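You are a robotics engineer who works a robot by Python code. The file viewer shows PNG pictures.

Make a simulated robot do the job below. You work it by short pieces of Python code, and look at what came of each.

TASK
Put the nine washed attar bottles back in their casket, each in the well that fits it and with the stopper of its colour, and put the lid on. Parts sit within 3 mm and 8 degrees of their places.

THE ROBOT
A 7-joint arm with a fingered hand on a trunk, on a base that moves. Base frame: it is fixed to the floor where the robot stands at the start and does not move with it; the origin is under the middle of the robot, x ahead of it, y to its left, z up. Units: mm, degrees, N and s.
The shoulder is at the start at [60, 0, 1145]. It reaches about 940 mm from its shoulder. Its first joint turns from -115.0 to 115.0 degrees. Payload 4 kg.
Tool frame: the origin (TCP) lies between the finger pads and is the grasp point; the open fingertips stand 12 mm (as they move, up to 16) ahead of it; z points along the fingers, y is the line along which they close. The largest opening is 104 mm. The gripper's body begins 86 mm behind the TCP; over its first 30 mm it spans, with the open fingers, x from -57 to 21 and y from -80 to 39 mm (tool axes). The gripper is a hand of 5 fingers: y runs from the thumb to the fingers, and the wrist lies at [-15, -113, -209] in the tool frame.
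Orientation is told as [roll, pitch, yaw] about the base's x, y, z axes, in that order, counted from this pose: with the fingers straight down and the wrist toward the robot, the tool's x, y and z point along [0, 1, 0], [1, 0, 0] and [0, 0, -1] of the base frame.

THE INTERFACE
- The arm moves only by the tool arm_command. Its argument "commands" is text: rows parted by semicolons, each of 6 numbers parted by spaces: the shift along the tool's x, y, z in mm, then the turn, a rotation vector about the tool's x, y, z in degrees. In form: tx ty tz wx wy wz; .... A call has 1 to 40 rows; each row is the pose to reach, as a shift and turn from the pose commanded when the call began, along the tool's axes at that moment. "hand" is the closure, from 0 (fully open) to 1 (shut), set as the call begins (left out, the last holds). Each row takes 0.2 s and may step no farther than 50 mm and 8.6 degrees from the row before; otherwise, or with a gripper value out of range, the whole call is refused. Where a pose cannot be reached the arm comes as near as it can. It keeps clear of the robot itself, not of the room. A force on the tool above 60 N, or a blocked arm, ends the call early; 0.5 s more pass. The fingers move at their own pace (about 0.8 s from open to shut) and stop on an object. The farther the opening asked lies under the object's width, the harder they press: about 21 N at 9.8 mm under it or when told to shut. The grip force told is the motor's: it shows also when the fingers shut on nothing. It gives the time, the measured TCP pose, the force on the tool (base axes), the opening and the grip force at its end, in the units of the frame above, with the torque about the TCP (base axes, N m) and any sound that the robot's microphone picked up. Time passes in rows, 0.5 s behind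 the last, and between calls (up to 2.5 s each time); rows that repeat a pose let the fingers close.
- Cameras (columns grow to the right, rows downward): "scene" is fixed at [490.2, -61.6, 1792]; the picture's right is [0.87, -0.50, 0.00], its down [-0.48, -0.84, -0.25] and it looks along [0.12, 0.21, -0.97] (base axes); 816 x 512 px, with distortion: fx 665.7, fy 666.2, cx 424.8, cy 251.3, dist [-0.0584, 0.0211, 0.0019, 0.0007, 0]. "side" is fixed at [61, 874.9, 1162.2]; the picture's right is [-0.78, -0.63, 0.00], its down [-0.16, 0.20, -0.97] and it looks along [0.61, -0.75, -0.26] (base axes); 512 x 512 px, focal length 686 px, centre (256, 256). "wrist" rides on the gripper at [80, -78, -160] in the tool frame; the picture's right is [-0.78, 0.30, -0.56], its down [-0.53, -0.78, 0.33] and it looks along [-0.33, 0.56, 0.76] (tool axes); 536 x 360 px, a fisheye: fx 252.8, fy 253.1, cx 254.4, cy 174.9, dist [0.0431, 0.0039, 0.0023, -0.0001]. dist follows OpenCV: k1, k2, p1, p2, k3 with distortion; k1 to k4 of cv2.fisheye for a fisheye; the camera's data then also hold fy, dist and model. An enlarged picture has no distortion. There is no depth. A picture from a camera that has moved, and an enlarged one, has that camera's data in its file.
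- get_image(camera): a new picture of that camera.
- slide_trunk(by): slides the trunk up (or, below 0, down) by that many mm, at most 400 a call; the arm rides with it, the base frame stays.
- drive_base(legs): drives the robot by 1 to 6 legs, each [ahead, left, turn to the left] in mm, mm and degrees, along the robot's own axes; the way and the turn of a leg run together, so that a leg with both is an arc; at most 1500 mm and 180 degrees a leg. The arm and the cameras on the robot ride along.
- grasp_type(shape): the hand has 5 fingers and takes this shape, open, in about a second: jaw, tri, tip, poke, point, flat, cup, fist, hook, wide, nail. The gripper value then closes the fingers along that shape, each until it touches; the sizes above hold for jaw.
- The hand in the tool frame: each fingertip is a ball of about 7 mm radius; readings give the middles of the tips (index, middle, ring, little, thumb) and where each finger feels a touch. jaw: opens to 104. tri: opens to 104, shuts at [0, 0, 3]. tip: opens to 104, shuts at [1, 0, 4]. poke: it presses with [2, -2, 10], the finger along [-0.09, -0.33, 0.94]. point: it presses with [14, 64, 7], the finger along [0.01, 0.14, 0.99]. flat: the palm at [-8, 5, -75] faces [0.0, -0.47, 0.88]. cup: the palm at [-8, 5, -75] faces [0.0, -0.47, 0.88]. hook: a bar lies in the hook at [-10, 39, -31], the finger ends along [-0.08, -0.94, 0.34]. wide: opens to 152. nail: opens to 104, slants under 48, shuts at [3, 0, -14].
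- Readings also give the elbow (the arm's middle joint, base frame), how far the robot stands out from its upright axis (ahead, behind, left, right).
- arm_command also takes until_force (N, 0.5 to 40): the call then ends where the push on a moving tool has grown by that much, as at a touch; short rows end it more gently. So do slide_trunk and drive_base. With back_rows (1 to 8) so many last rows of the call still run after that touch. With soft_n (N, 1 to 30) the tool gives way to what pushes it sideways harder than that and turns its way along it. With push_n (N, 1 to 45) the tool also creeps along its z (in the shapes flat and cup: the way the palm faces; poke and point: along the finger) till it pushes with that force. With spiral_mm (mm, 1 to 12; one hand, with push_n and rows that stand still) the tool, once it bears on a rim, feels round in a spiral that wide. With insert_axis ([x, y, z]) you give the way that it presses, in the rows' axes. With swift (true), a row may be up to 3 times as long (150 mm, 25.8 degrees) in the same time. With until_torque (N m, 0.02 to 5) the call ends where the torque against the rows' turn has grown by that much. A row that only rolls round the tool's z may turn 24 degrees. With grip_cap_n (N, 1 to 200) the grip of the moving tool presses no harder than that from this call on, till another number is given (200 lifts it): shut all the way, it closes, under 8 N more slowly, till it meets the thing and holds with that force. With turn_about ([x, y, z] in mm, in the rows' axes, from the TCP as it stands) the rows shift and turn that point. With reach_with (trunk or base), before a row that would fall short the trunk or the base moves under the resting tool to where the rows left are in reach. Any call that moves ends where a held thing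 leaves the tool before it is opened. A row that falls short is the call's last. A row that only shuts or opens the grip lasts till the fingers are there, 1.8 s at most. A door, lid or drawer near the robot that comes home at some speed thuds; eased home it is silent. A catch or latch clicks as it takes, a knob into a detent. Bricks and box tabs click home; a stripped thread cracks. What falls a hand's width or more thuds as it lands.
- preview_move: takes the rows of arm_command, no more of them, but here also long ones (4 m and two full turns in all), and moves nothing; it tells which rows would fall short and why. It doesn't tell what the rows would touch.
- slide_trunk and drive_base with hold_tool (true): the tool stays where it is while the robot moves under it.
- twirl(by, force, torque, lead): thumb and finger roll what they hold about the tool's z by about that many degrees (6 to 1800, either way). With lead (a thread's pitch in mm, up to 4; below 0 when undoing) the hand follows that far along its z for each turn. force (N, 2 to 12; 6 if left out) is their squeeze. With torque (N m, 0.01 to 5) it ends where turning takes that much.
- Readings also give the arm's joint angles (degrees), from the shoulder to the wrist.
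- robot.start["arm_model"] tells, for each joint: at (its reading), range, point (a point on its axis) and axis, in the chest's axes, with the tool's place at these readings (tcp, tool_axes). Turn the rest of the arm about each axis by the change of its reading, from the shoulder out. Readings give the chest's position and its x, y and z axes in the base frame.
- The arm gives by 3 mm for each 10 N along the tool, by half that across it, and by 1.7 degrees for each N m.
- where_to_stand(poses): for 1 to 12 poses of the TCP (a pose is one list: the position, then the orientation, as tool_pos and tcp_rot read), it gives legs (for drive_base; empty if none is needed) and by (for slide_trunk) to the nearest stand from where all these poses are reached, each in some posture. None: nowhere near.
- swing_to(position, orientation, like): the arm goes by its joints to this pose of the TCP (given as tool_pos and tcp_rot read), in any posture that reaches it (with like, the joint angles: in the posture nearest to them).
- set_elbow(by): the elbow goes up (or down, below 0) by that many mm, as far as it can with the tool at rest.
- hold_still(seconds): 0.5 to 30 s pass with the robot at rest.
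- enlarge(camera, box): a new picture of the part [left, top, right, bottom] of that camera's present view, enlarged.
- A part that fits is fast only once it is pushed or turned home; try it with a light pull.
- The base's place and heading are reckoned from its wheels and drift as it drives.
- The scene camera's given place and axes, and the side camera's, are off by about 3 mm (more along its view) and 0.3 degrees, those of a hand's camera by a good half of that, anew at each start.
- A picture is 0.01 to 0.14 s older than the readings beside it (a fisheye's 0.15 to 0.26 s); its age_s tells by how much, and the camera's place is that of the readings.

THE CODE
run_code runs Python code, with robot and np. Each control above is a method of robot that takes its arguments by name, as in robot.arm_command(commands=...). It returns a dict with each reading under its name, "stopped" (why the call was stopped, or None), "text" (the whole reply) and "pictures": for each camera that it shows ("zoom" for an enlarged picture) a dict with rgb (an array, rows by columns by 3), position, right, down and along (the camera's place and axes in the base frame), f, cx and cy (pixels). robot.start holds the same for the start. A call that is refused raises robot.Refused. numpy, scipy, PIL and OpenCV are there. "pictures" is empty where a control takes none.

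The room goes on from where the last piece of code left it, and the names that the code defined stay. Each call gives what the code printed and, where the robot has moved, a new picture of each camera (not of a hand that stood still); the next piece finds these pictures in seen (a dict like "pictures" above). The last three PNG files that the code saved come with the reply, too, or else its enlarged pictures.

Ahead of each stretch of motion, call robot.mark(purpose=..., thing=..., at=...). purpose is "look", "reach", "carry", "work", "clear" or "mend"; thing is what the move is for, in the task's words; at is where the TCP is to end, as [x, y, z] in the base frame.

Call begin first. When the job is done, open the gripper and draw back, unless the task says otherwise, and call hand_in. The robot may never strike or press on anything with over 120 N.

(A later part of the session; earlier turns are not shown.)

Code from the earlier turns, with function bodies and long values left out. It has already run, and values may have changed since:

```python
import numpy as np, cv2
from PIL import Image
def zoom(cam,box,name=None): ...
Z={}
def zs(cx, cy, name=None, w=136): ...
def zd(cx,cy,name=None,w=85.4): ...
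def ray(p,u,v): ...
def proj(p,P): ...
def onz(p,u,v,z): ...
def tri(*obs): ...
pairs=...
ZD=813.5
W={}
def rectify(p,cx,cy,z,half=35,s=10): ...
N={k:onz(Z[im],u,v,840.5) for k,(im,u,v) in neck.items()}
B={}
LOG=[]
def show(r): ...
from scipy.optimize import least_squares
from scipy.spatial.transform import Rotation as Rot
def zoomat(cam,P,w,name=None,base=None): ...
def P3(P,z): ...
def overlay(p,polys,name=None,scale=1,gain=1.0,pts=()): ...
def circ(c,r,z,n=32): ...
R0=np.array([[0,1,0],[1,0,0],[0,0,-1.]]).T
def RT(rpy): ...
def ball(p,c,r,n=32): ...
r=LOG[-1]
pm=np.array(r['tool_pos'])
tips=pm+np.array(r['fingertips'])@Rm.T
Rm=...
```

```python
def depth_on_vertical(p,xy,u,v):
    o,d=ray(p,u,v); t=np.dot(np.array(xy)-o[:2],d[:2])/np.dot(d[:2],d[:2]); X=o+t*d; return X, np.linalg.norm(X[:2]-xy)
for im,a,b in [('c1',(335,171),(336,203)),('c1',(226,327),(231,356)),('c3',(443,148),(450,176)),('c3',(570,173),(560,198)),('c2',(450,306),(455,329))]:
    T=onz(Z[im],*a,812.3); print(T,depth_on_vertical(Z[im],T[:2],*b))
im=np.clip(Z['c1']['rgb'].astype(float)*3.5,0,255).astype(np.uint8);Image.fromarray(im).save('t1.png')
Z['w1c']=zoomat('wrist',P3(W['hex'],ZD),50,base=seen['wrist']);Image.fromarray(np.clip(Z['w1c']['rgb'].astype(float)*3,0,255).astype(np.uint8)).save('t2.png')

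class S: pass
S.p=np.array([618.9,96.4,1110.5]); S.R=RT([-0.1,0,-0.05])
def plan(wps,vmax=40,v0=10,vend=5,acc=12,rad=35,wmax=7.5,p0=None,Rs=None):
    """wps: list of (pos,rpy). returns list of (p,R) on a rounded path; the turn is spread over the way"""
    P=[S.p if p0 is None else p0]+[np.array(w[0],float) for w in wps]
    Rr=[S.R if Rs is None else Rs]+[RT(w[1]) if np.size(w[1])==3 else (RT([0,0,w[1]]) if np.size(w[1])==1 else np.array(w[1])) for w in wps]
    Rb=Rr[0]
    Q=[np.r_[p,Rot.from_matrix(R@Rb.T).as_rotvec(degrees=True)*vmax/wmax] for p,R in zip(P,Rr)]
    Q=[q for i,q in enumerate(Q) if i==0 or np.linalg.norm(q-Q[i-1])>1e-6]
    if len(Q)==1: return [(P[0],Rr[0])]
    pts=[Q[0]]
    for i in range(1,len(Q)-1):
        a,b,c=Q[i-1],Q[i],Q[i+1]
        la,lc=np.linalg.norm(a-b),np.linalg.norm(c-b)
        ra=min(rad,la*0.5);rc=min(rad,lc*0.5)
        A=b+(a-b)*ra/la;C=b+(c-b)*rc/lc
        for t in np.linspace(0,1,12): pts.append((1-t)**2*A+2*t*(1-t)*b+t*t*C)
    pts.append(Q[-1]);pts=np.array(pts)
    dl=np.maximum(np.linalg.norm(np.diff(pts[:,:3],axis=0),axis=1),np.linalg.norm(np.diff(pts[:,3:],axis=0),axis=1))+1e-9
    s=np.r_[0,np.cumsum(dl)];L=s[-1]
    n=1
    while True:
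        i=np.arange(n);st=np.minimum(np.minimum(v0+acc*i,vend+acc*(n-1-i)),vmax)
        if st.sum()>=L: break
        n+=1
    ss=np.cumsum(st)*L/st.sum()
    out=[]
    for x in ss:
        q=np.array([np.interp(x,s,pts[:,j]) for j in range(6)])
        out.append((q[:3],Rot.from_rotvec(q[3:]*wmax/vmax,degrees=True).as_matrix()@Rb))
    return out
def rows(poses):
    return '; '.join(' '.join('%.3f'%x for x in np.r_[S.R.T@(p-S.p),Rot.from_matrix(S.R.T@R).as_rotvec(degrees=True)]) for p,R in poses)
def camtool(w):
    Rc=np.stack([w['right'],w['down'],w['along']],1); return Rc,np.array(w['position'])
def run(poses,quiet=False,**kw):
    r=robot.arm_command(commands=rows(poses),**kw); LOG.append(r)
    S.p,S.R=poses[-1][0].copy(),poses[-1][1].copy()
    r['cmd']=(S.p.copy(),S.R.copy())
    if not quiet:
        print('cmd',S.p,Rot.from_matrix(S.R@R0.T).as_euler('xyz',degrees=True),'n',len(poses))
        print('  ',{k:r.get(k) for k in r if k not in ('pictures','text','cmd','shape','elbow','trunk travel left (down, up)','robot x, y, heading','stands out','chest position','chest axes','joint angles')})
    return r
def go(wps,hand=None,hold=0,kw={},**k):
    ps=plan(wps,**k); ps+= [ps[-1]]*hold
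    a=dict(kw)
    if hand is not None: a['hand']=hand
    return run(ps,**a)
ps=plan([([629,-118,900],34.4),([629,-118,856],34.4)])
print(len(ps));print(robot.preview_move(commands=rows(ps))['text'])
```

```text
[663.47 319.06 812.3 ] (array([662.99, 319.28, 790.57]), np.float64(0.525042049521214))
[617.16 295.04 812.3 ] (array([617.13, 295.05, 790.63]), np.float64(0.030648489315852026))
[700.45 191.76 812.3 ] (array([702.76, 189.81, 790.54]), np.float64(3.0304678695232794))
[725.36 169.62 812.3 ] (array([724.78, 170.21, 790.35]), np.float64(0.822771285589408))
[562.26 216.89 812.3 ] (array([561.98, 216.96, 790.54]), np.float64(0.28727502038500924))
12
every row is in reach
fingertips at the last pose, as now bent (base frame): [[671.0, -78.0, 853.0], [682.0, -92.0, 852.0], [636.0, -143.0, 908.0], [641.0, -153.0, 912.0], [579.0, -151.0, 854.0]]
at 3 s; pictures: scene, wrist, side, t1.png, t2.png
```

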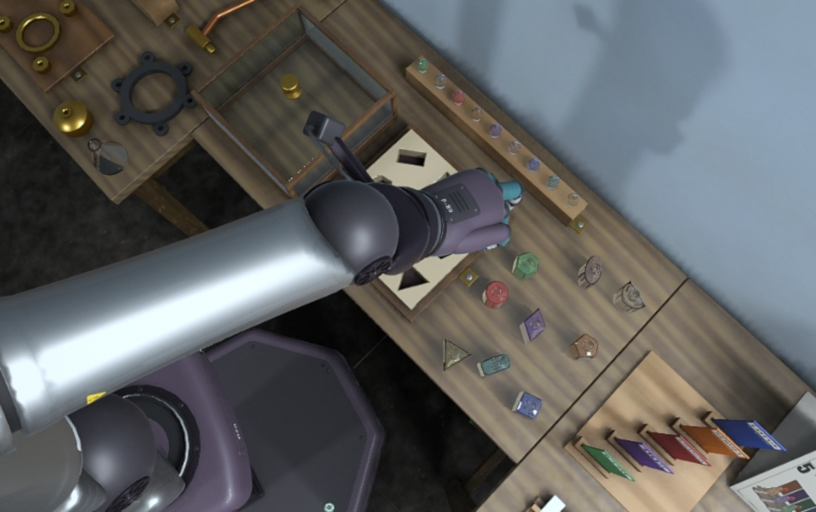

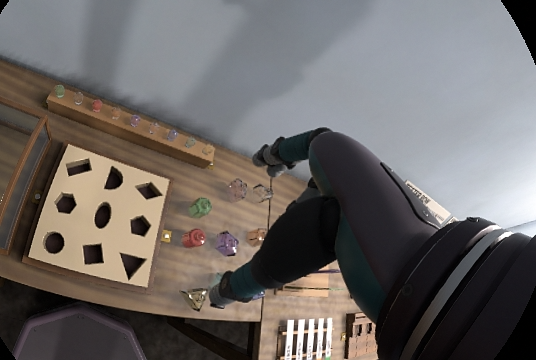

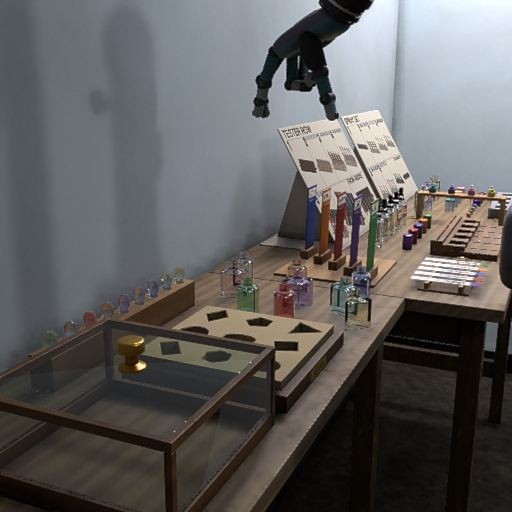

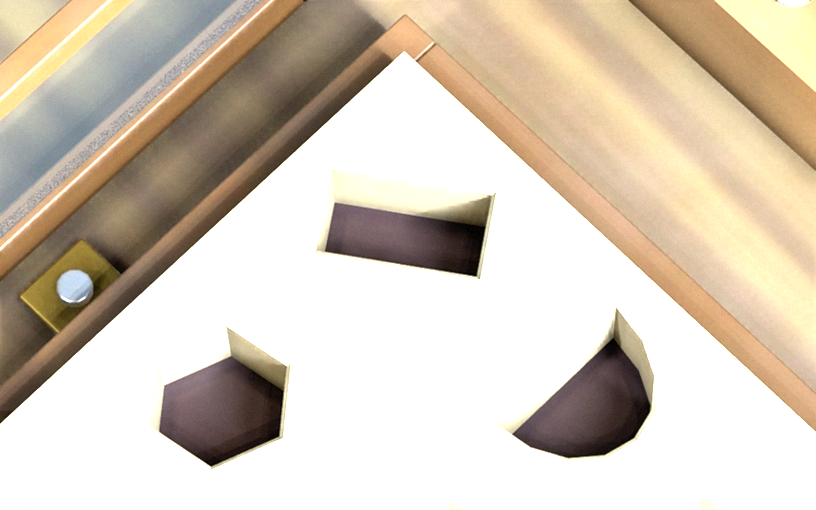

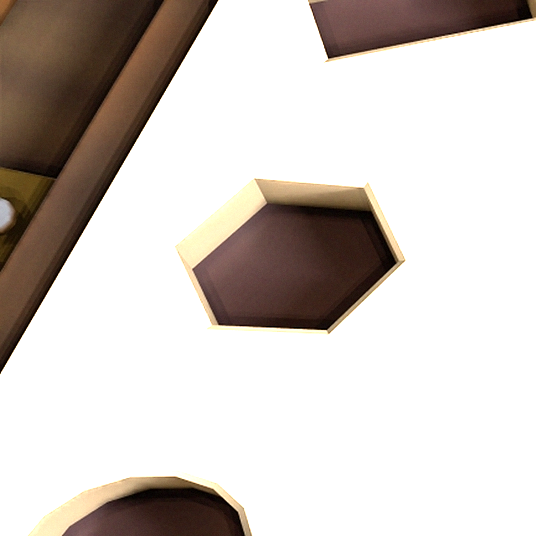

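```python
robot.mark(purpose='reach',thing='blue square bottle',at=[629,-118,820])
r=go([([629.2,-118,905],34.4),([629.2,-118,852],34.4)],hand=0.55)
def wz(P,w,name=None):
    return zoomat('wrist',P,w,name)
def prism(P,z0,z1):
    return [P3(P,z0),P3(P,z1)]+[np.array([[x,y,z0],[x,y,z1]]) for x,y in P]
z=wz([[629,-118,830]],110)
tips=S.p+np.array(r['fingertips'])@S.R.T
overlay(z,prism(B['sq'],779.5,824)+[circ(N['sq'],8,840.5)]+[(ball(z,tips[i],7),(0,255,0)) for i in (0,1,4)],'t1',scale=2,gain=1.4)
print(S.R.T@(z['position']-S.p), S.R.T@(z['position']-r['tool_pos']))
```

```text
cmd [ 629.2 -118.   852. ] [ 0.   0.  34.4] n 12
   {'stopped': None, 'time_s': 6.3, 'tool_pos': [628.1, -117.5, 852.6], 'tcp_rot': [0.0, -0.2, 34.6], 'force': [-0.5, -0.5, 0.5], 'moment': [-0.01, -0.01, -0.02], 'gripper_width': 47.5, 'gripper_force': 0.0, 'fingertips': [[7.2, 31.1, 3.7], [-9.3, 31.0, 3.0], [-24.6, -7.2, -55.4], [-36.5, -8.1, -61.6], [-0.2, -30.4, 3.0]], "joints allow a turn about the tool's z of": [360.0, -160.0]}
[  82.29  -78.06 -161.  ] [  81.26  -77.43 -160.4 ]
at 6 s; pictures: scene, wrist, side, t1.png
```

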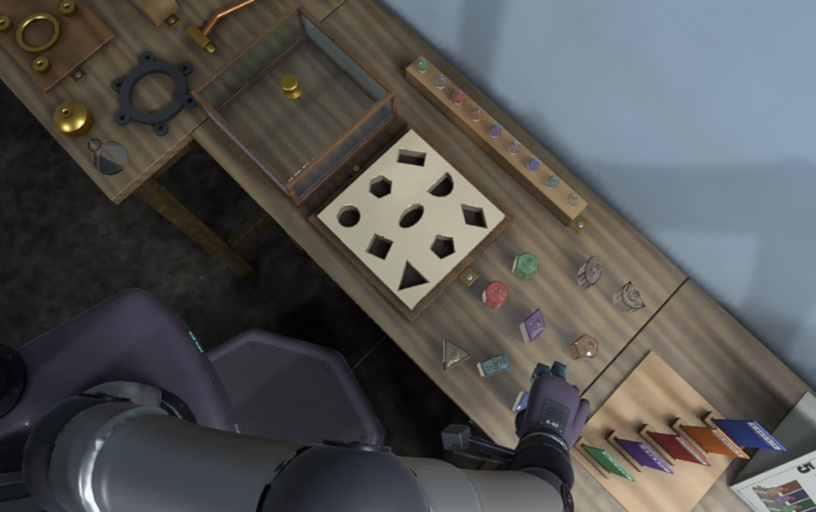

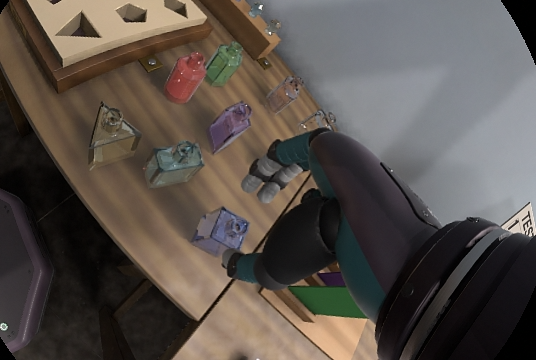

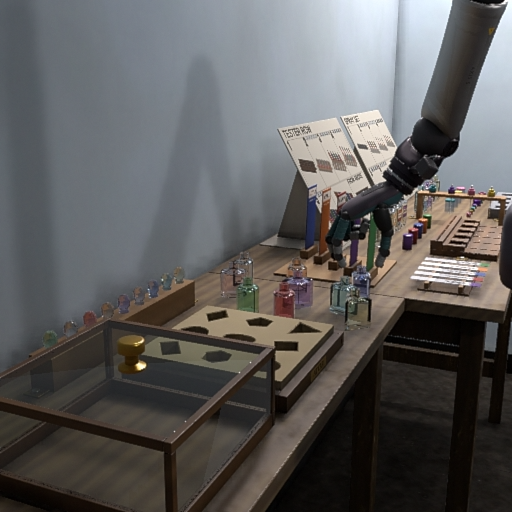

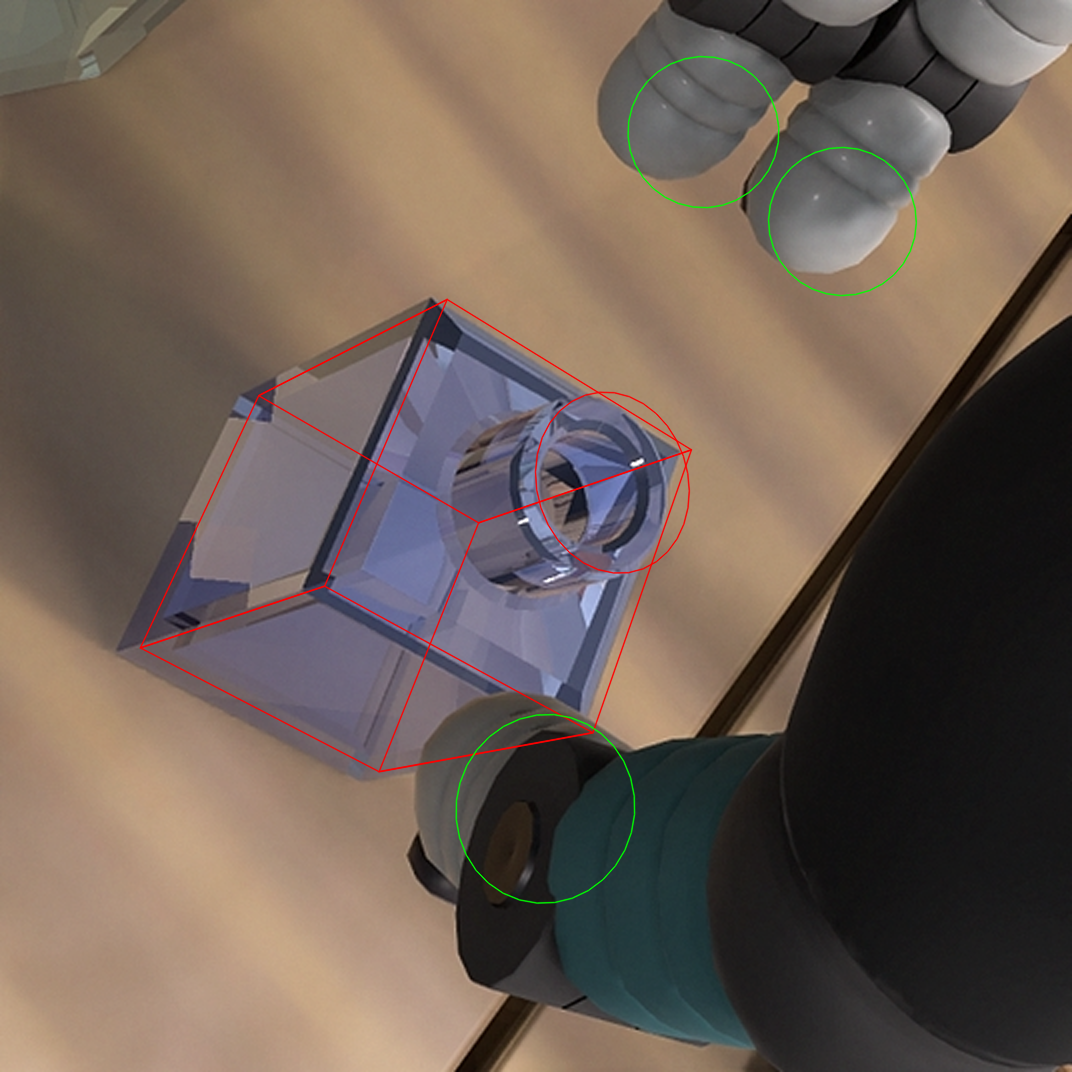

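```python
Z['w2']=z
Z['w2b']=zoom('wrist',[35,0,175,100]); Z['w2c']=zoom('wrist',[140,40,280,190])
DECK=np.array([[498.25,285.37],[695.92,339.12],[749.65,141.53],[551.81,87.19]])
overlay(Z['w2b'],[P3(W[k],ZD) for k in ('tri','pent','rh')],'t1',scale=2,gain=1.2,pts=list(P3(DECK,ZD)))
overlay(Z['w2c'],[circ(N[k],8,840.5) for k in N]+prism(B['rect'],779.5,824)+prism(B['rh'],779.5,824),'t2',scale=2,gain=1.3)
Z['h2']=zd(360,255); overlay(Z['h2'],[(ball(Z['h2'],tips[i],7),(0,255,0)) for i in (0,1,4)]+[circ(N['sq'],8,840.5)],'t3',scale=2,gain=1.6)
for k in ['w2','w2b','w2c']: print(Z[k]['f'],Z[k]['position'])
```

```text
1138.5 [ 518.3  -94.2 1013. ]
517.8 [ 518.3  -94.2 1013. ]
781.6 [ 518.3  -94.2 1013. ]
at 6 s; pictures: t1.png, t2.png, t3.png
```

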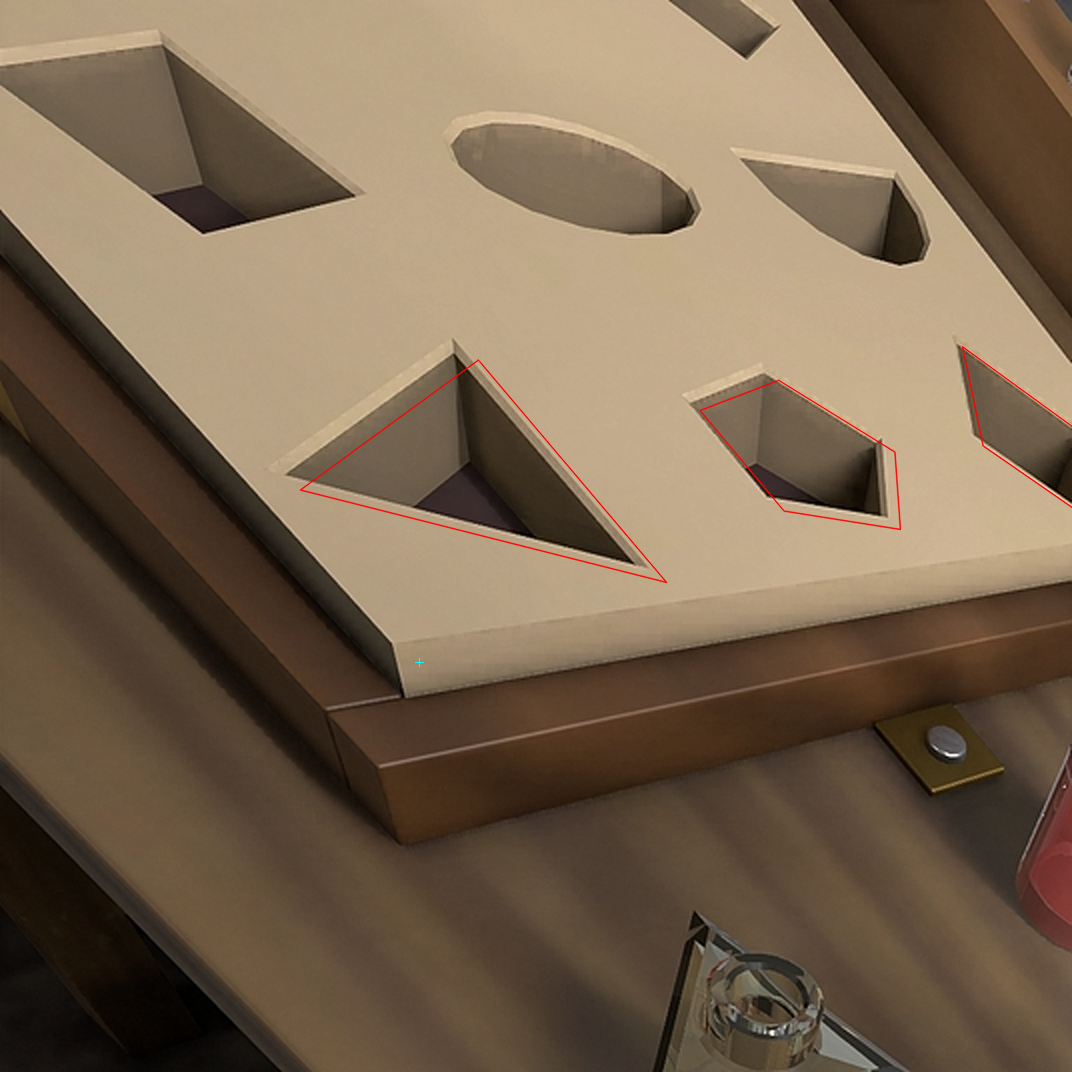

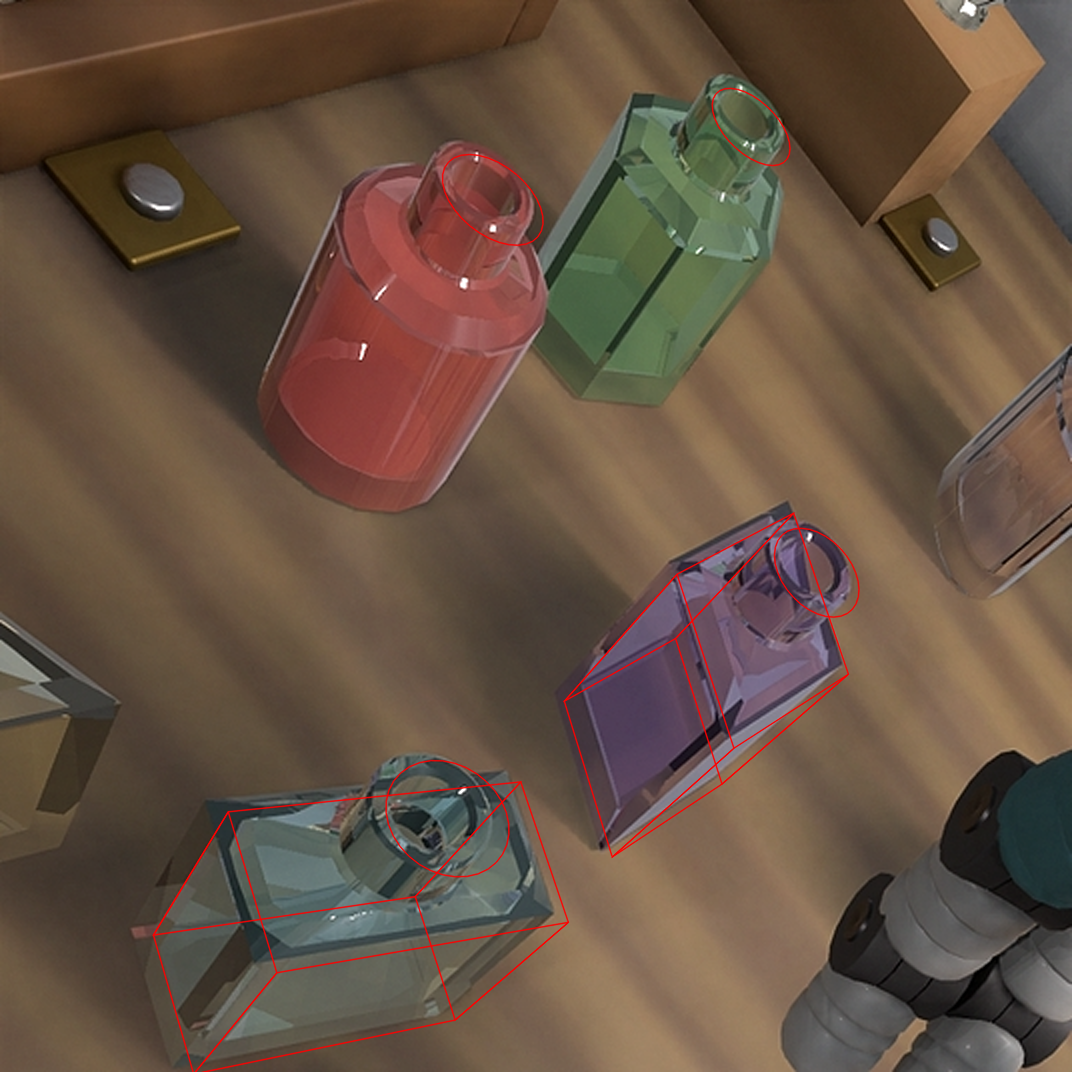

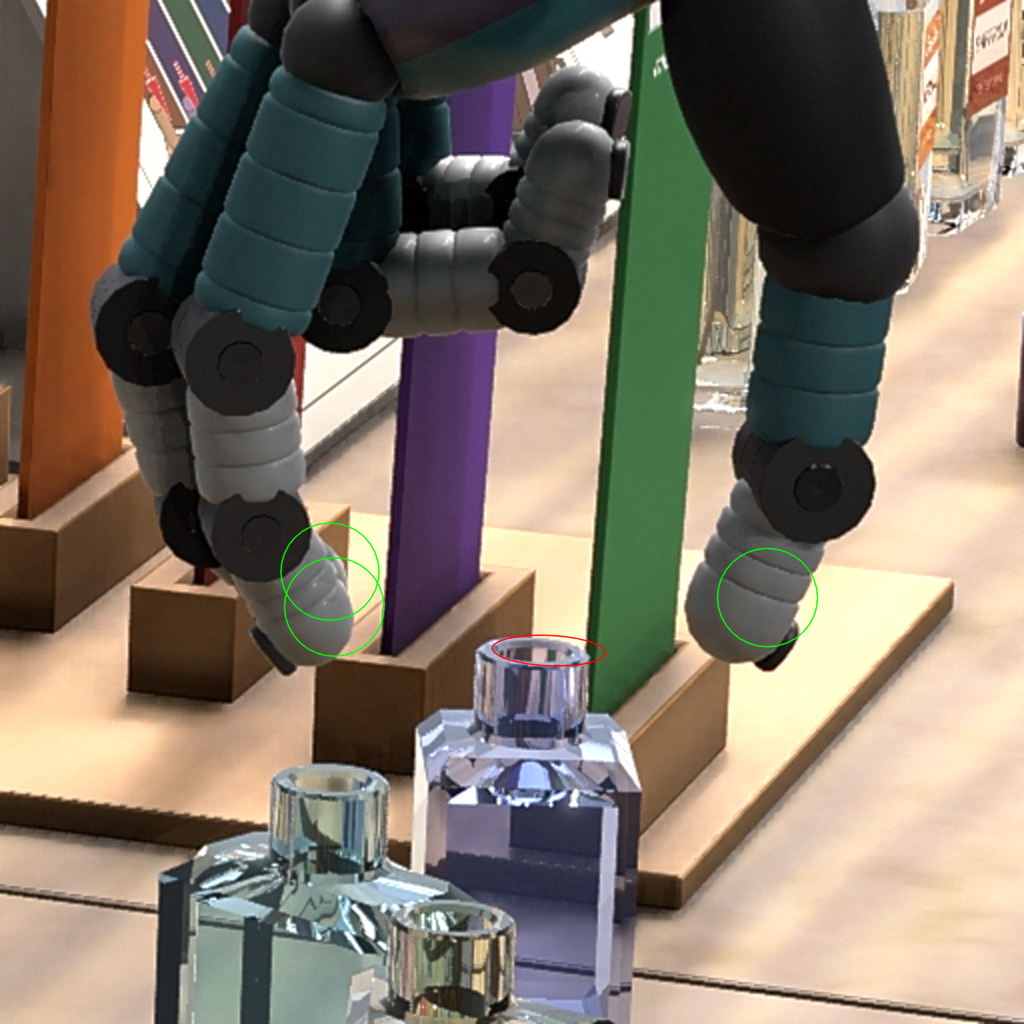

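```python
SC0=robot.start['pictures']['scene']; SD0=robot.start['pictures']['side']
def corr(p,dt,dw):  # world-frame correction
    q=dict(p); Rr=Rot.from_rotvec(dw,degrees=True).as_matrix()
    q['position']=np.array(p['position'])+dt
    for a in('right','down','along'): q[a]=Rr@p[a]
    return q
# mount as reported
MS=[(robot.start['pictures']['wrist'],robot.start),(Z['w1'],LOG[0]),(Z['w2'],LOG[1])]
def mount():
    global MP,MR
    MP=np.mean([RT(r['tcp_rot']).T@(w['position']-r['tool_pos']) for w,r in MS],0)
    MR=Rot.from_matrix([RT(r['tcp_rot']).T@camtool(w)[0] for w,r in MS]).mean().as_matrix()
mount()
def toolof(w):
    Rc,c=camtool(w); Rt=Rc@MR.T; return c-Rt@MP,Rt
# model points: (xyz as first measured, class)
PT={}
for i,p in enumerate(DECK): PT['D%d'%i]=(np.r_[p,ZD],'deck')
for k in W:
    for i,p in enumerate(W[k]): PT['W%s%d'%(k,i)]=(np.r_[p,ZD],'deck')
for k in N: PT['N'+k]=(N[k].copy(),'neck')
for k in B:
    for i,p in enumerate(B[k]): PT['B%s%d'%(k,i)]=(np.r_[p,825],'sh'); PT['F%s%d'%(k,i)]=(np.r_[p,825],'foot')
for i in range(1,10):
    a=pairs['st%d'%i][0]; PT['S%d'%i]=(onz(Z[a[0]],a[1],a[2],851),'stop')
PT['knob']=(onz(Z['l1'],399,197,904.6),'knob')
CL={'deck':813.5,'neck':840.5,'sh':824.,'foot':779.5,'stop':851.,'knob':904.6}; CN=list(CL)
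def nearest(p,u,v,pref):
    c=[k for k in PT if k.startswith(pref)]
    X=np.array([np.r_[PT[k][0][:2],CL[PT[k][1]]] for k in c]);d=np.linalg.norm(proj(p,X)-[u,v],axis=1);return c[int(d.argmin())]
OBS=[]  # (key,u,v,point,sigma_mm)
def ob(key,lst,sc=2,sig=0.4):
    for pref,u,v in lst:
        u,v=(u+0.5)/sc-0.5,(v+0.5)/sc-0.5
        OBS.append((key,u,v,nearest(Z[key],u,v,pref),sig))
CAM={'c5':'side','c6':'side','b5':'side','b6':'side','s1':'side','s2':'side','s3':'side','h1':'side','h2':'side'}
for k,(a,b) in pairs.items():
    if k in('rackcorner','triBase'): continue
    pref='N' if k.startswith('neck') else 'S' if k.startswith('st') else 'D' if k.startswith('corner') else 'W'
    OBS.append((b[0],b[1],b[2],nearest(Z[a[0]],a[1],a[2],pref),0.4))
OBS.append(('s3',261,199,'knob',0.5))
ob('c5',[('D',429,136)],1); ob('b6',[('Brh',126,172),('Frh',122,320),('Ftri',470,447)],1,0.6)
ob('w1',[('D',146,735),('D',492,144),('D',1029,311),('D',894,794),('Wtri',772,634),('Wtri',916,656),('Wtri',806,774),('Wsq',560,622),('Wsq',557,725),('Wrect',474,237),('Wrect',644,271)])
ob('w1b',[('D',182,261),('Wrh',146,342),('Wrh',78,270),('Wrh',47,368),('Wpent',74,512),('Wpent',23,449),('Nhex',380,380),('Nround',343,551),('Noval',571,290),('Nhalf',699,312),('Nrh',522,578),('Ntri',333,908)])
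ob('w2',[('Bsq',431,296),('Bsq',304,587),('Fsq',238,396),('Fsq',117,651),('Nsq',593,486)])
ob('w2b',[('D',394,644),('Wtri',268,470),('Wtri',454,339),('Wpent',682,396),('Wpent',762,365),('Wpent',768,496),('Wsq',160,30),('Wsq',366,193),('Wsq',203,233),('Wrh',973,434),('Ntri',765,988)])
ob('w2c',[('Nround',484,188),('Nhex',745,116),('Nrh',809,561),('Nrect',435,808),('Brect',206,801),('Brect',506,770),('Brect',256,964),('Brh',789,501),('Frh',556,690),('Frh',598,848)])
TIPS=[] # key,u,v,tip tool coords,wrist picture giving the tool pose
def obt(key,lst,r,wk,sc=2,sig=0.8):
    for i,u,v in lst: TIPS.append((key,(u+0.5)/sc-0.5,(v+0.5)/sc-0.5,np.array(r['fingertips'][i]),wk,sig))
obt('w2',[(0,670,107),(1,819,201),(4,505,782)],LOG[1],'w2'); obt('w1b',[(0,649,158),(1,721,214)],LOG[0],'w1')
obt('h2',[(0,306,619),(4,734,615)],LOG[1],'w2'); obt('h1',[(0,168,913),(1,237,914),(4,852,937)],LOG[0],'w1')
def grp(key): return tuple(np.round(Z[key]['position'],1))
def solve(verbose=True):
    global XS,GR
    GR=sorted({grp(o[0]) for o in OBS if o[0] not in CAM})
    def res(x,ret=False):
        sc=corr(SC0,x[0:3],x[3:6]); zc=dict(zip(CN,x[18:24])); Rs=Rot.from_rotvec(x[3:6],degrees=True).as_matrix()
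        def pt(n):
            X,c=PT[n]; d=Rs@(X-SC0['position']); zz=zc['sh'] if c=='foot' else zc[c]
            Y=sc['position']+d*(zz-sc['position'][2])/d[2]; Y[2]=zc[c]; return Y
        def noise(key):
            g=grp(key)
            if g not in GR: return np.zeros(6)
            j=24+6*GR.index(g); return x[j:j+6]
        def cam(key):
            if key in CAM: return corr(Z[key],x[6:9],x[9:12])
            pt_,Rt=toolof(Z[key]); n=noise(key)
            return corr(Z[key],Rt@x[12:15]+n[:3],Rt@x[15:18]+n[3:])
        cams={k:cam(k) for k in {o[0] for o in OBS}|{t[0] for t in TIPS}}
        out=[];det=[]
        def e(c,X,u,v): return (proj(c,X)[0]-[u,v])/c['f']*np.dot(X-c['position'],c['along'])
        for key,u,v,n,s in OBS:
            d=e(cams[key],pt(n),u,v); out+=list(d/s);det.append((key,n,d))
        for key,u,v,t,wk,s in TIPS:
            p_,Rt=toolof(Z[wk]); n=noise(wk); X=p_+n[:3]+Rt@t
            d=e(cams[key],X,u,v); out+=list(d/s);det.append((key,'tip',d))
        out+=list(x[0:3]/4)+list(x[3:6]/0.35)+list(x[6:9]/4)+list(x[9:12]/0.35)+list(x[12:15]/2)+list(x[15:18]/0.2)
        for j in range(len(GR)): out+=list(x[24+6*j:27+6*j]/0.4)+list(x[27+6*j:30+6*j]/0.06)
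        return (det,pt) if ret else np.array(out)
    x0=np.zeros(24+6*len(GR));x0[18:24]=[CL[c] for c in CN]
    s=least_squares(res,x0,loss='soft_l1',f_scale=2); XS=s.x
    sd=np.sqrt(np.diag(np.linalg.inv(s.jac.T@s.jac)))
    det,pt=res(XS,True)
    if verbose:
        print('scene',XS[0:6],'\nside',XS[6:12],'\nwrist',XS[12:18],'+-',sd[12:18],'\nz',dict(zip(CN,XS[18:24].round(2))),sd[18]);print('noise',XS[24:].reshape(-1,6))
        print('rms',np.sqrt(np.mean([d@d for _,_,d in det])),[(k,n,d.round(1).tolist()) for k,n,d in det if np.linalg.norm(d)>0.9])
    return pt
pt=solve()
for n in ['D0','D2','Nsq','Nhalf','S1','S9','knob']: print(n,pt(n),pt(n)-PT[n][0])
print(MP,toolof(Z['w2'])[0],toolof(Z['w1'])[0])
```

```text
scene [ 3.12  1.7  -1.78 -0.17  0.22 -0.14] 
side [-0.48  0.1   1.22 -0.15  0.1  -0.14] 
wrist [-1.92  0.19  0.98 -0.02 -0.18  0.13] +- [0.6  0.48 0.55 0.09 0.08 0.12] 
z {'deck': np.float64(815.13), 'neck': np.float64(842.88), 'sh': np.float64(826.71), 'foot': np.float64(782.28), 'stop': np.float64(851.94), 'knob': np.float64(905.02)} 0.5908378749301165
noise [[ 0.34 -0.13  0.01 -0.04 -0.05  0.03]
 [-0.38  0.11  0.    0.04  0.02 -0.04]]
rms 0.6268791377233992 [('s2', 'S8', [-0.9, -0.1]), ('s2', 'S9', [-0.9, -0.1]), ('c5', 'D3', [0.8, -0.4]), ('b6', 'Brh2', [-0.3, -1.3]), ('w1', 'D3', [2.3, 0.3]), ('w1b', 'Wpent2', [-0.2, -2.8]), ('w1b', 'Wpent1', [0.0, -1.1]), ('w1b', 'Nhex', [0.2, 0.9]), ('w2c', 'Nround', [-0.5, -0.9]), ('w2', 'tip', [0.8, 0.6]), ('w1b', 'tip', [-0.8, -0.5])]
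D0 [498.39 282.59 815.13] [ 0.14 -2.78  1.63]
D2 [748.16 138.69 815.13] [-1.49 -2.84  1.63]
Nsq [ 628.02 -119.24  842.88] [-1.34 -1.16  2.38]
Nhalf [842.86 -63.07 842.88] [-2.6  -1.95  2.38]
S1 [760.3  412.17 851.94] [-0.86 -4.34  0.94]
S9 [843.63 105.78 851.94] [-1.83 -2.74  0.94]
knob [558.21 455.36 905.02] [ 0.63 -3.42  0.42]
[  81.68  -77.51 -160.92] [ 628.78 -117.35  852.29] [ 618.68   96.67 1110.98]
at 6 s; pictures: none, as the robot has not moved
```

```python
OBS[:]=[o for o in OBS if (o[0],o[3]) not in [('w1','D3'),('w1b','Wpent2')]]
def update(verbose=False):
    global pt,Wr,Br,Nr,ZC,Sr,Dr
    mount(); pt=solve(verbose)
    ZC=dict(zip(CN,XS[18:24]))
    Wr={k:np.array([pt('W%s%d'%(k,i))[:2] for i in range(len(W[k]))]) for k in W}
    Br={k:np.array([pt('B%s%d'%(k,i))[:2] for i in range(len(B[k]))]) for k in B}
    Nr={k:pt('N'+k) for k in N}; Sr={i:pt('S%d'%i) for i in range(1,10)}; Dr=np.array([pt('D%d'%i) for i in range(4)])
def wcam(p):
    _,Rt=toolof(p); return corr(p,Rt@XS[12:15],Rt@XS[15:18])
def sccam(p): return corr(p,XS[0:3],XS[3:6])
def sdcam(p): return corr(p,XS[6:9],XS[9:12])
update(True)
for k in Br: print(k,Br[k].mean(0),Nr[k],Wr[k].mean(0))
print('tool-cmd',toolof(Z['w2'])[0]-S.p, Rot.from_matrix(toolof(Z['w2'])[1]@S.R.T).as_rotvec(degrees=True))
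```

```text
scene [ 2.95  1.32 -1.83 -0.15  0.21 -0.14] 
side [-0.44  0.21  1.33 -0.14  0.1  -0.15] 
wrist [-1.93  0.14  1.03 -0.03 -0.18  0.14] +- [0.61 0.48 0.55 0.09 0.08 0.12] 
z {'deck': np.float64(815.12), 'neck': np.float64(842.85), 'sh': np.float64(826.66), 'foot': np.float64(782.24), 'stop': np.float64(851.96), 'knob': np.float64(905.05)} 0.5912904348380607
noise [[ 0.37 -0.15  0.   -0.04 -0.05  0.03]
 [-0.4   0.13  0.    0.05  0.02 -0.05]]
rms 0.5070968007193268 [('s2', 'S9', [-0.9, -0.1]), ('c5', 'D3', [0.8, -0.4]), ('b6', 'Brh2', [-0.3, -1.3]), ('w1b', 'Wpent1', [0.1, -1.1]), ('w2c', 'Nround', [-0.5, -0.8]), ('w2', 'tip', [0.8, 0.6]), ('w1b', 'tip', [-0.8, -0.6])]
hex [735.08  56.9 ] [734.54  57.02 842.85] [605.84 276.03]
rh [695.51 -26.17] [695.4  -25.99 842.85] [706.75 162.5 ]
pent [743.98 -90.49] [743.31 -90.71 842.85] [641.35 144.94]
tri [571.61  -3.73] [571.68  -2.59 842.85] [575.78 127.34]
rect [616.33 -46.23] [616.1  -45.84 842.85] [671.5  293.46]
sq [ 627.79 -119.25] [ 628.07 -119.28  842.85] [558.02 192.9 ]
half [844.15 -63.57] [842.93 -63.12 842.85] [690.61 223.89]
round [672.67  42.58] [672.17  43.21 842.85] [540.34 258.62]
oval [814.94  -0.92] [814.9   -1.37 842.85] [623.52 210.6 ]
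tool-cmd [-0.42  0.65  0.29] [ 0.06 -0.11  0.15]
at 6 s; pictures: none, as the robot has not moved
```

```python
r=go([([628.2,-119.8,822.5],34.2)],v0=8,vend=4,vmax=14,acc=5)
r=run([(S.p,S.R)]*3,hand=1.0,grip_cap_n=10)
z=wz([[628,-119,815]],110); Z['g_sq']=z; MS.append((z,r)); c=wcam(z)
tp,tR=toolof(z); print('tool',tp)
tips=tp+np.array(r['fingertips'])@tR.T
overlay(c,prism(Br['sq'],ZC['foot'],ZC['sh'])+[circ(Nr['sq'],8,ZC['neck'])]+[(ball(c,tips[i],7),(0,255,0)) for i in (0,1,4)],'t1',scale=2,gain=1.4)
```

```text
cmd [ 628.2 -119.8  822.5] [ 0.   0.  34.2] n 4
   {'stopped': None, 'time_s': 7.4, 'tool_pos': [627.0, -119.5, 822.5], 'tcp_rot': [0.0, -0.2, 34.6], 'force': [-0.7, 0.3, 0.3], 'moment': [0.01, -0.01, 0.01], 'gripper_width': 47.5, 'gripper_force': 0.0, 'fingertips': [[7.2, 31.1, 3.7], [-9.3, 31.0, 3.0], [-24.6, -7.2, -55.4], [-36.5, -8.1, -61.6], [-0.2, -30.4, 3.0]], "joints allow a turn about the tool's z of": [360.0, -150.0]}
cmd [ 628.2 -119.8  822.5] [ 0.   0.  34.2] n 3
   {'stopped': None, 'time_s': 9.5, 'tool_pos': [627.0, -119.4, 822.3], 'tcp_rot': [0.0, -0.2, 34.6], 'force': [0.6, 0.7, 0.2], 'mean force': [0.02, 0.06, -0.02], 'moment': [0.02, 0.03, -0.01], 'gripper_width': 26.2, 'gripper_force': 10.2, 'fingertips': [[8.8, 19.6, 4.7], [-8.6, 19.6, 4.4], [-25.2, -7.1, -62.2], [-36.1, -6.0, -67.6], [-0.5, -20.8, 2.5]], 'touch': [[8.2, 15.4, 3.6], [-8.5, 15.3, 4.0], None, None, [0.2, -15.0, 3.1]], "joints allow a turn about the tool's z of": [360.0, -150.0]}
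tool [ 627.04 -119.79  822.96]
at 10 s; pictures: scene, wrist, side, t1.png
```

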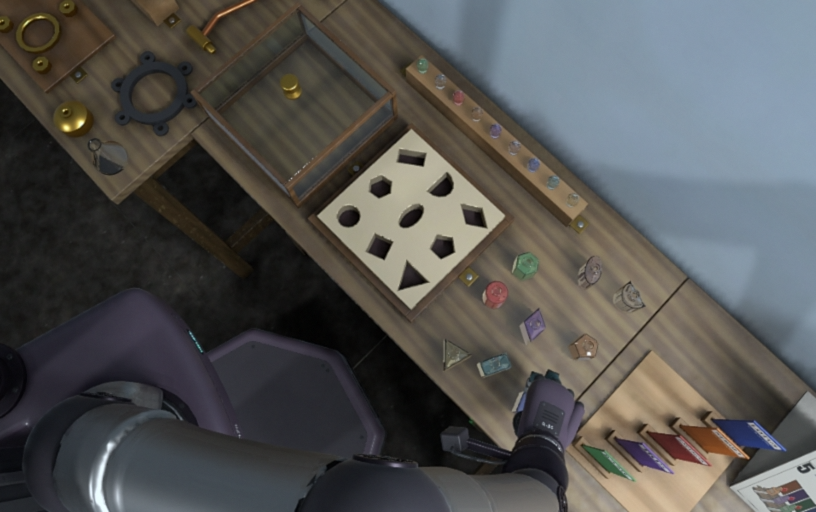

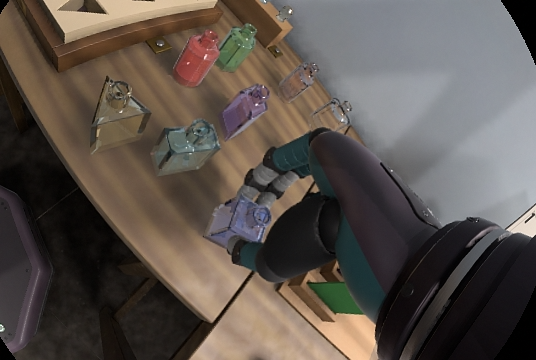

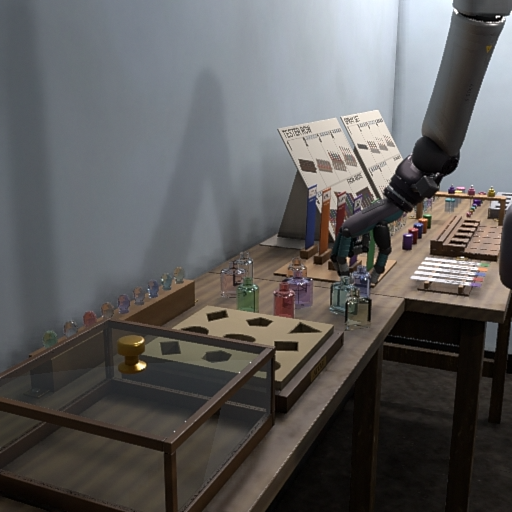

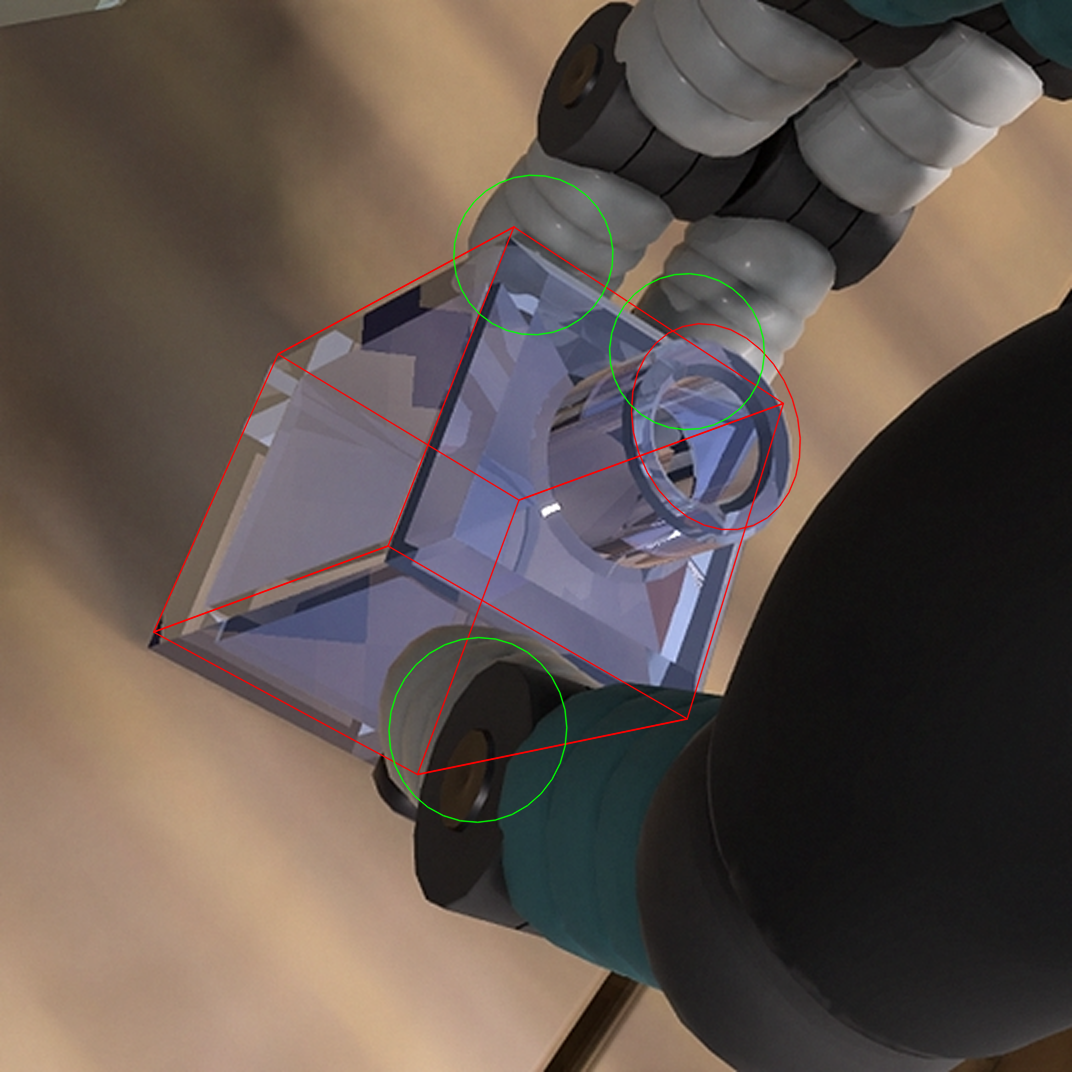

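```python
def Rz(a): return Rot.from_euler('z',a,degrees=True).as_matrix()
def ang(v): return np.degrees(np.arctan2(v[1],v[0]))
def symang(P,n):
    e=np.roll(P,-1,0)-P; a=np.arctan2(e[:,1],e[:,0]); return np.degrees(np.angle(np.sum(np.linalg.norm(e,axis=1)*np.exp(1j*n*a)))/n)
def wrap(a,m): return (a+m/2)%m-m/2
HS,HN=44.4,60.6
def bmodel(k):
    c=Br[k].mean(0); P=Br[k]-c
    if k=='half':
        f=Br[k][:2].mean(0); d=Br[k][1]-Br[k][0]; n=np.array([d[1],-d[0]])/np.linalg.norm(d)
        if n@(Br[k][2]-f)<0: n=-n
        c=f+n*np.dot(Nr[k][:2]-f,n); a=np.linspace(0,np.pi,9); dep=np.dot(Br[k][2]-f,n)
        P=np.array([f-d/2*np.cos(t)+n*dep*np.sin(t) for t in a])-c
    if k=='round': P=circ((0,0),17.1,0,16)[:,:2]
    if k=='oval':
        a=np.linspace(0,2*np.pi,16,endpoint=False); P=(np.c_[22.6*np.cos(a),12.5*np.sin(a),0*a]@Rz(ang(Br[k][0]-Br[k][1])).T)[:,:2]
    return c,P
def bwire(k,Rb,tb):
    c,P=bmodel(k)
    L=prism(P,0,HS) if len(P)<8 else [P3(P,0),P3(P,HS)]
    return [Q@Rb.T+tb for Q in L+[circ((0,0),8,HN)]]
def wtarget(k):
    w=Wr[k]; c,P=bmodel(k); wc=w.mean(0)
    n={'sq':4,'rect':2,'hex':6,'pent':5,'tri':3}.get(k)
    if k=='rect': d=wrap(symang(w,4)-symang(P,4),90)
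    elif n: d=wrap(symang(w,n)-symang(P,n),360/n)
    elif k=='rh': d=wrap(ang(w[0]-w[2])-ang(P[0]-P[2]),180)
    elif k=='round': d=0
    elif k=='oval':
        el=cv2.fitEllipse((w*100).astype(np.float32)); d=wrap(el[2]+90-ang(P[0]),180); wc=np.array(el[0])/100
    elif k=='half':
        e=w[1]-w[0]; nn=np.array([e[1],-e[0]])/np.linalg.norm(e); f=w[:2].mean(0)
        dep=np.max((w-f)@nn); d=wrap(ang(nn)-ang(P[4]),360); pf=np.linalg.norm((P[0]+P[8])/2); pa=np.linalg.norm(P[4])
        wc=f+nn*((dep-pf-pa)/2+pf)
    return wc,d
for k in Br: print(k,bmodel(k)[0],*wtarget(k))
def fitb(k,key,picks,prior,sc=2,sz=0.7,st=1.5):
    """picks (kind,u,v): T top corner, F foot corner, N neck centre. prior (Rb,tb) world. returns world pose"""
    c=wcam(Z[key]); _,P=bmodel(k); Rb,tb=prior; M=[];U=[]
    for kind,u,v in picks:
        uv=np.array([(u+0.5)/sc-0.5,(v+0.5)/sc-0.5])
        C={'T':P3(P,HS),'F':P3(P,0),'N':np.array([[0,0,HN]])}[kind]
        M.append(C[np.linalg.norm(proj(c,C@Rb.T+tb)-uv,axis=1).argmin()]);U.append(uv)
    M=np.array(M);U=np.array(U);piv=np.array([0,0,37.])
    def pose(x):
        Rn=Rot.from_rotvec(x[3:],degrees=True).as_matrix()@Rb; return Rn,tb+Rb@piv+x[:3]-Rn@piv
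    def res(x):
        Rn,tn=pose(x); return np.r_[((proj(c,M@Rn.T+tn)-U)*230/c['f']/0.3).ravel(),x[:3]/[3,3,sz],x[3:]/[st,st,6]]
    s=least_squares(res,np.zeros(6)); print('fit',s.x,'res',res(s.x)[:-6]*0.3)
    return pose(s.x)
def tohand(key,pose):
    p,R=toolof(Z[key]); return R.T@pose[0],R.T@(pose[1]-p)
def fromhand(key,h):
    p,R=toolof(Z[key]); return R@h[0],p+R@h[1]
def tcp_for(h,Rb,tb):
    R=Rb@h[0].T; return tb-R@h[1],R
k='sq'
pose=fitb(k,'g_sq',[('T',511,238),('T',386,560),('F',274,362),('F',148,646),('N',707,438)],(np.eye(3),np.r_[bmodel(k)[0],ZC['foot']]),st=0.5,sz=0.4)
H=tohand('g_sq',pose); print(H[1])
wc,d=wtarget(k); p,R=tcp_for(H,Rz(d),np.r_[wc,ZC['deck']+6]); print(p,Rot.from_matrix(R@R0.T).as_euler('xyz',degrees=True))
def bias(key):
    p,R=toolof(Z[key]); return p-S.p, R@S.R.T
bp_,bR=bias('g_sq'); print(bp_)
p=p-bp_;R=bR.T@R
robot.mark(purpose='carry',thing='blue square bottle',at=(p-[0,0,29]).round().tolist())
r=go([(np.r_[S.p[:2],905],S.R),(np.r_[p[:2],905],R),(p,R)],rad=25)
z=wz([np.r_[wc,835]],120); Z['a_sq']=z; MS.append((z,r)); c=wcam(z)
overlay(c,bwire(k,*fromhand('a_sq',H))+[(P3(Wr[j],ZC['deck']),(0,255,0)) for j in Wr],'t1',scale=2,gain=1.2)
```

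```text
hex [735.08  56.9 ] [605.84 276.03] 7.519393070516259
rh [695.51 -26.17] [706.75 162.5 ] 61.1766679860998
pent [743.98 -90.49] [641.35 144.94] 24.505378376915296
tri [571.61  -3.73] [575.78 127.34] -14.79852902379308
rect [616.33 -46.23] [671.5  293.46] -29.55753389032005
sq [ 627.79 -119.25] [558.02 192.9 ] 0.8694254666858399
half [842.92 -63.42] [689.16 228.9 ] 108.26420255428212
round [672.67  42.58] [540.34 258.62] 0
oval [814.94  -0.92] [623.6  210.68] -27.08440850904327
fit [-0.82 -0.67 -0.06 -0.04 -0.01  0.23] res [-0.23 -0.02 -0.26 -0.03 -0.07  0.19  0.14 -0.21  0.42  0.06]
[-0.18 -0.33 40.77]
[558.1  193.03 861.9 ] [ 0.16 -0.27 35.15]
[-1.16  0.01  0.46]
cmd [559.25 193.02 861.44] [ 0.04 -0.01 34.83] n 14
   {'stopped': None, 'time_s': 13.5, 'tool_pos': [556.7, 192.3, 863.5], 'tcp_rot': [0.0, 0.1, 35.0], 'force': [0.1, -0.1, -1.0], 'moment': [-0.01, -0.02, -0.01], 'gripper_width': 24.8, 'gripper_force': 10.0, 'fingertips': [[8.8, 19.6, 4.7], [-8.3, 19.2, 4.0], [-24.7, -4.9, -64.9], [-36.6, -4.6, -69.8], [2.0, -21.0, 2.5]], 'touch': [[7.8, 15.0, 3.9], [-8.1, 14.6, 4.2], None, None, [0.9, -14.4, 2.5]], "joints allow a turn about the tool's z of": [360.0, -220.0]}
at 14 s; pictures: scene, wrist, side, t1.png
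```

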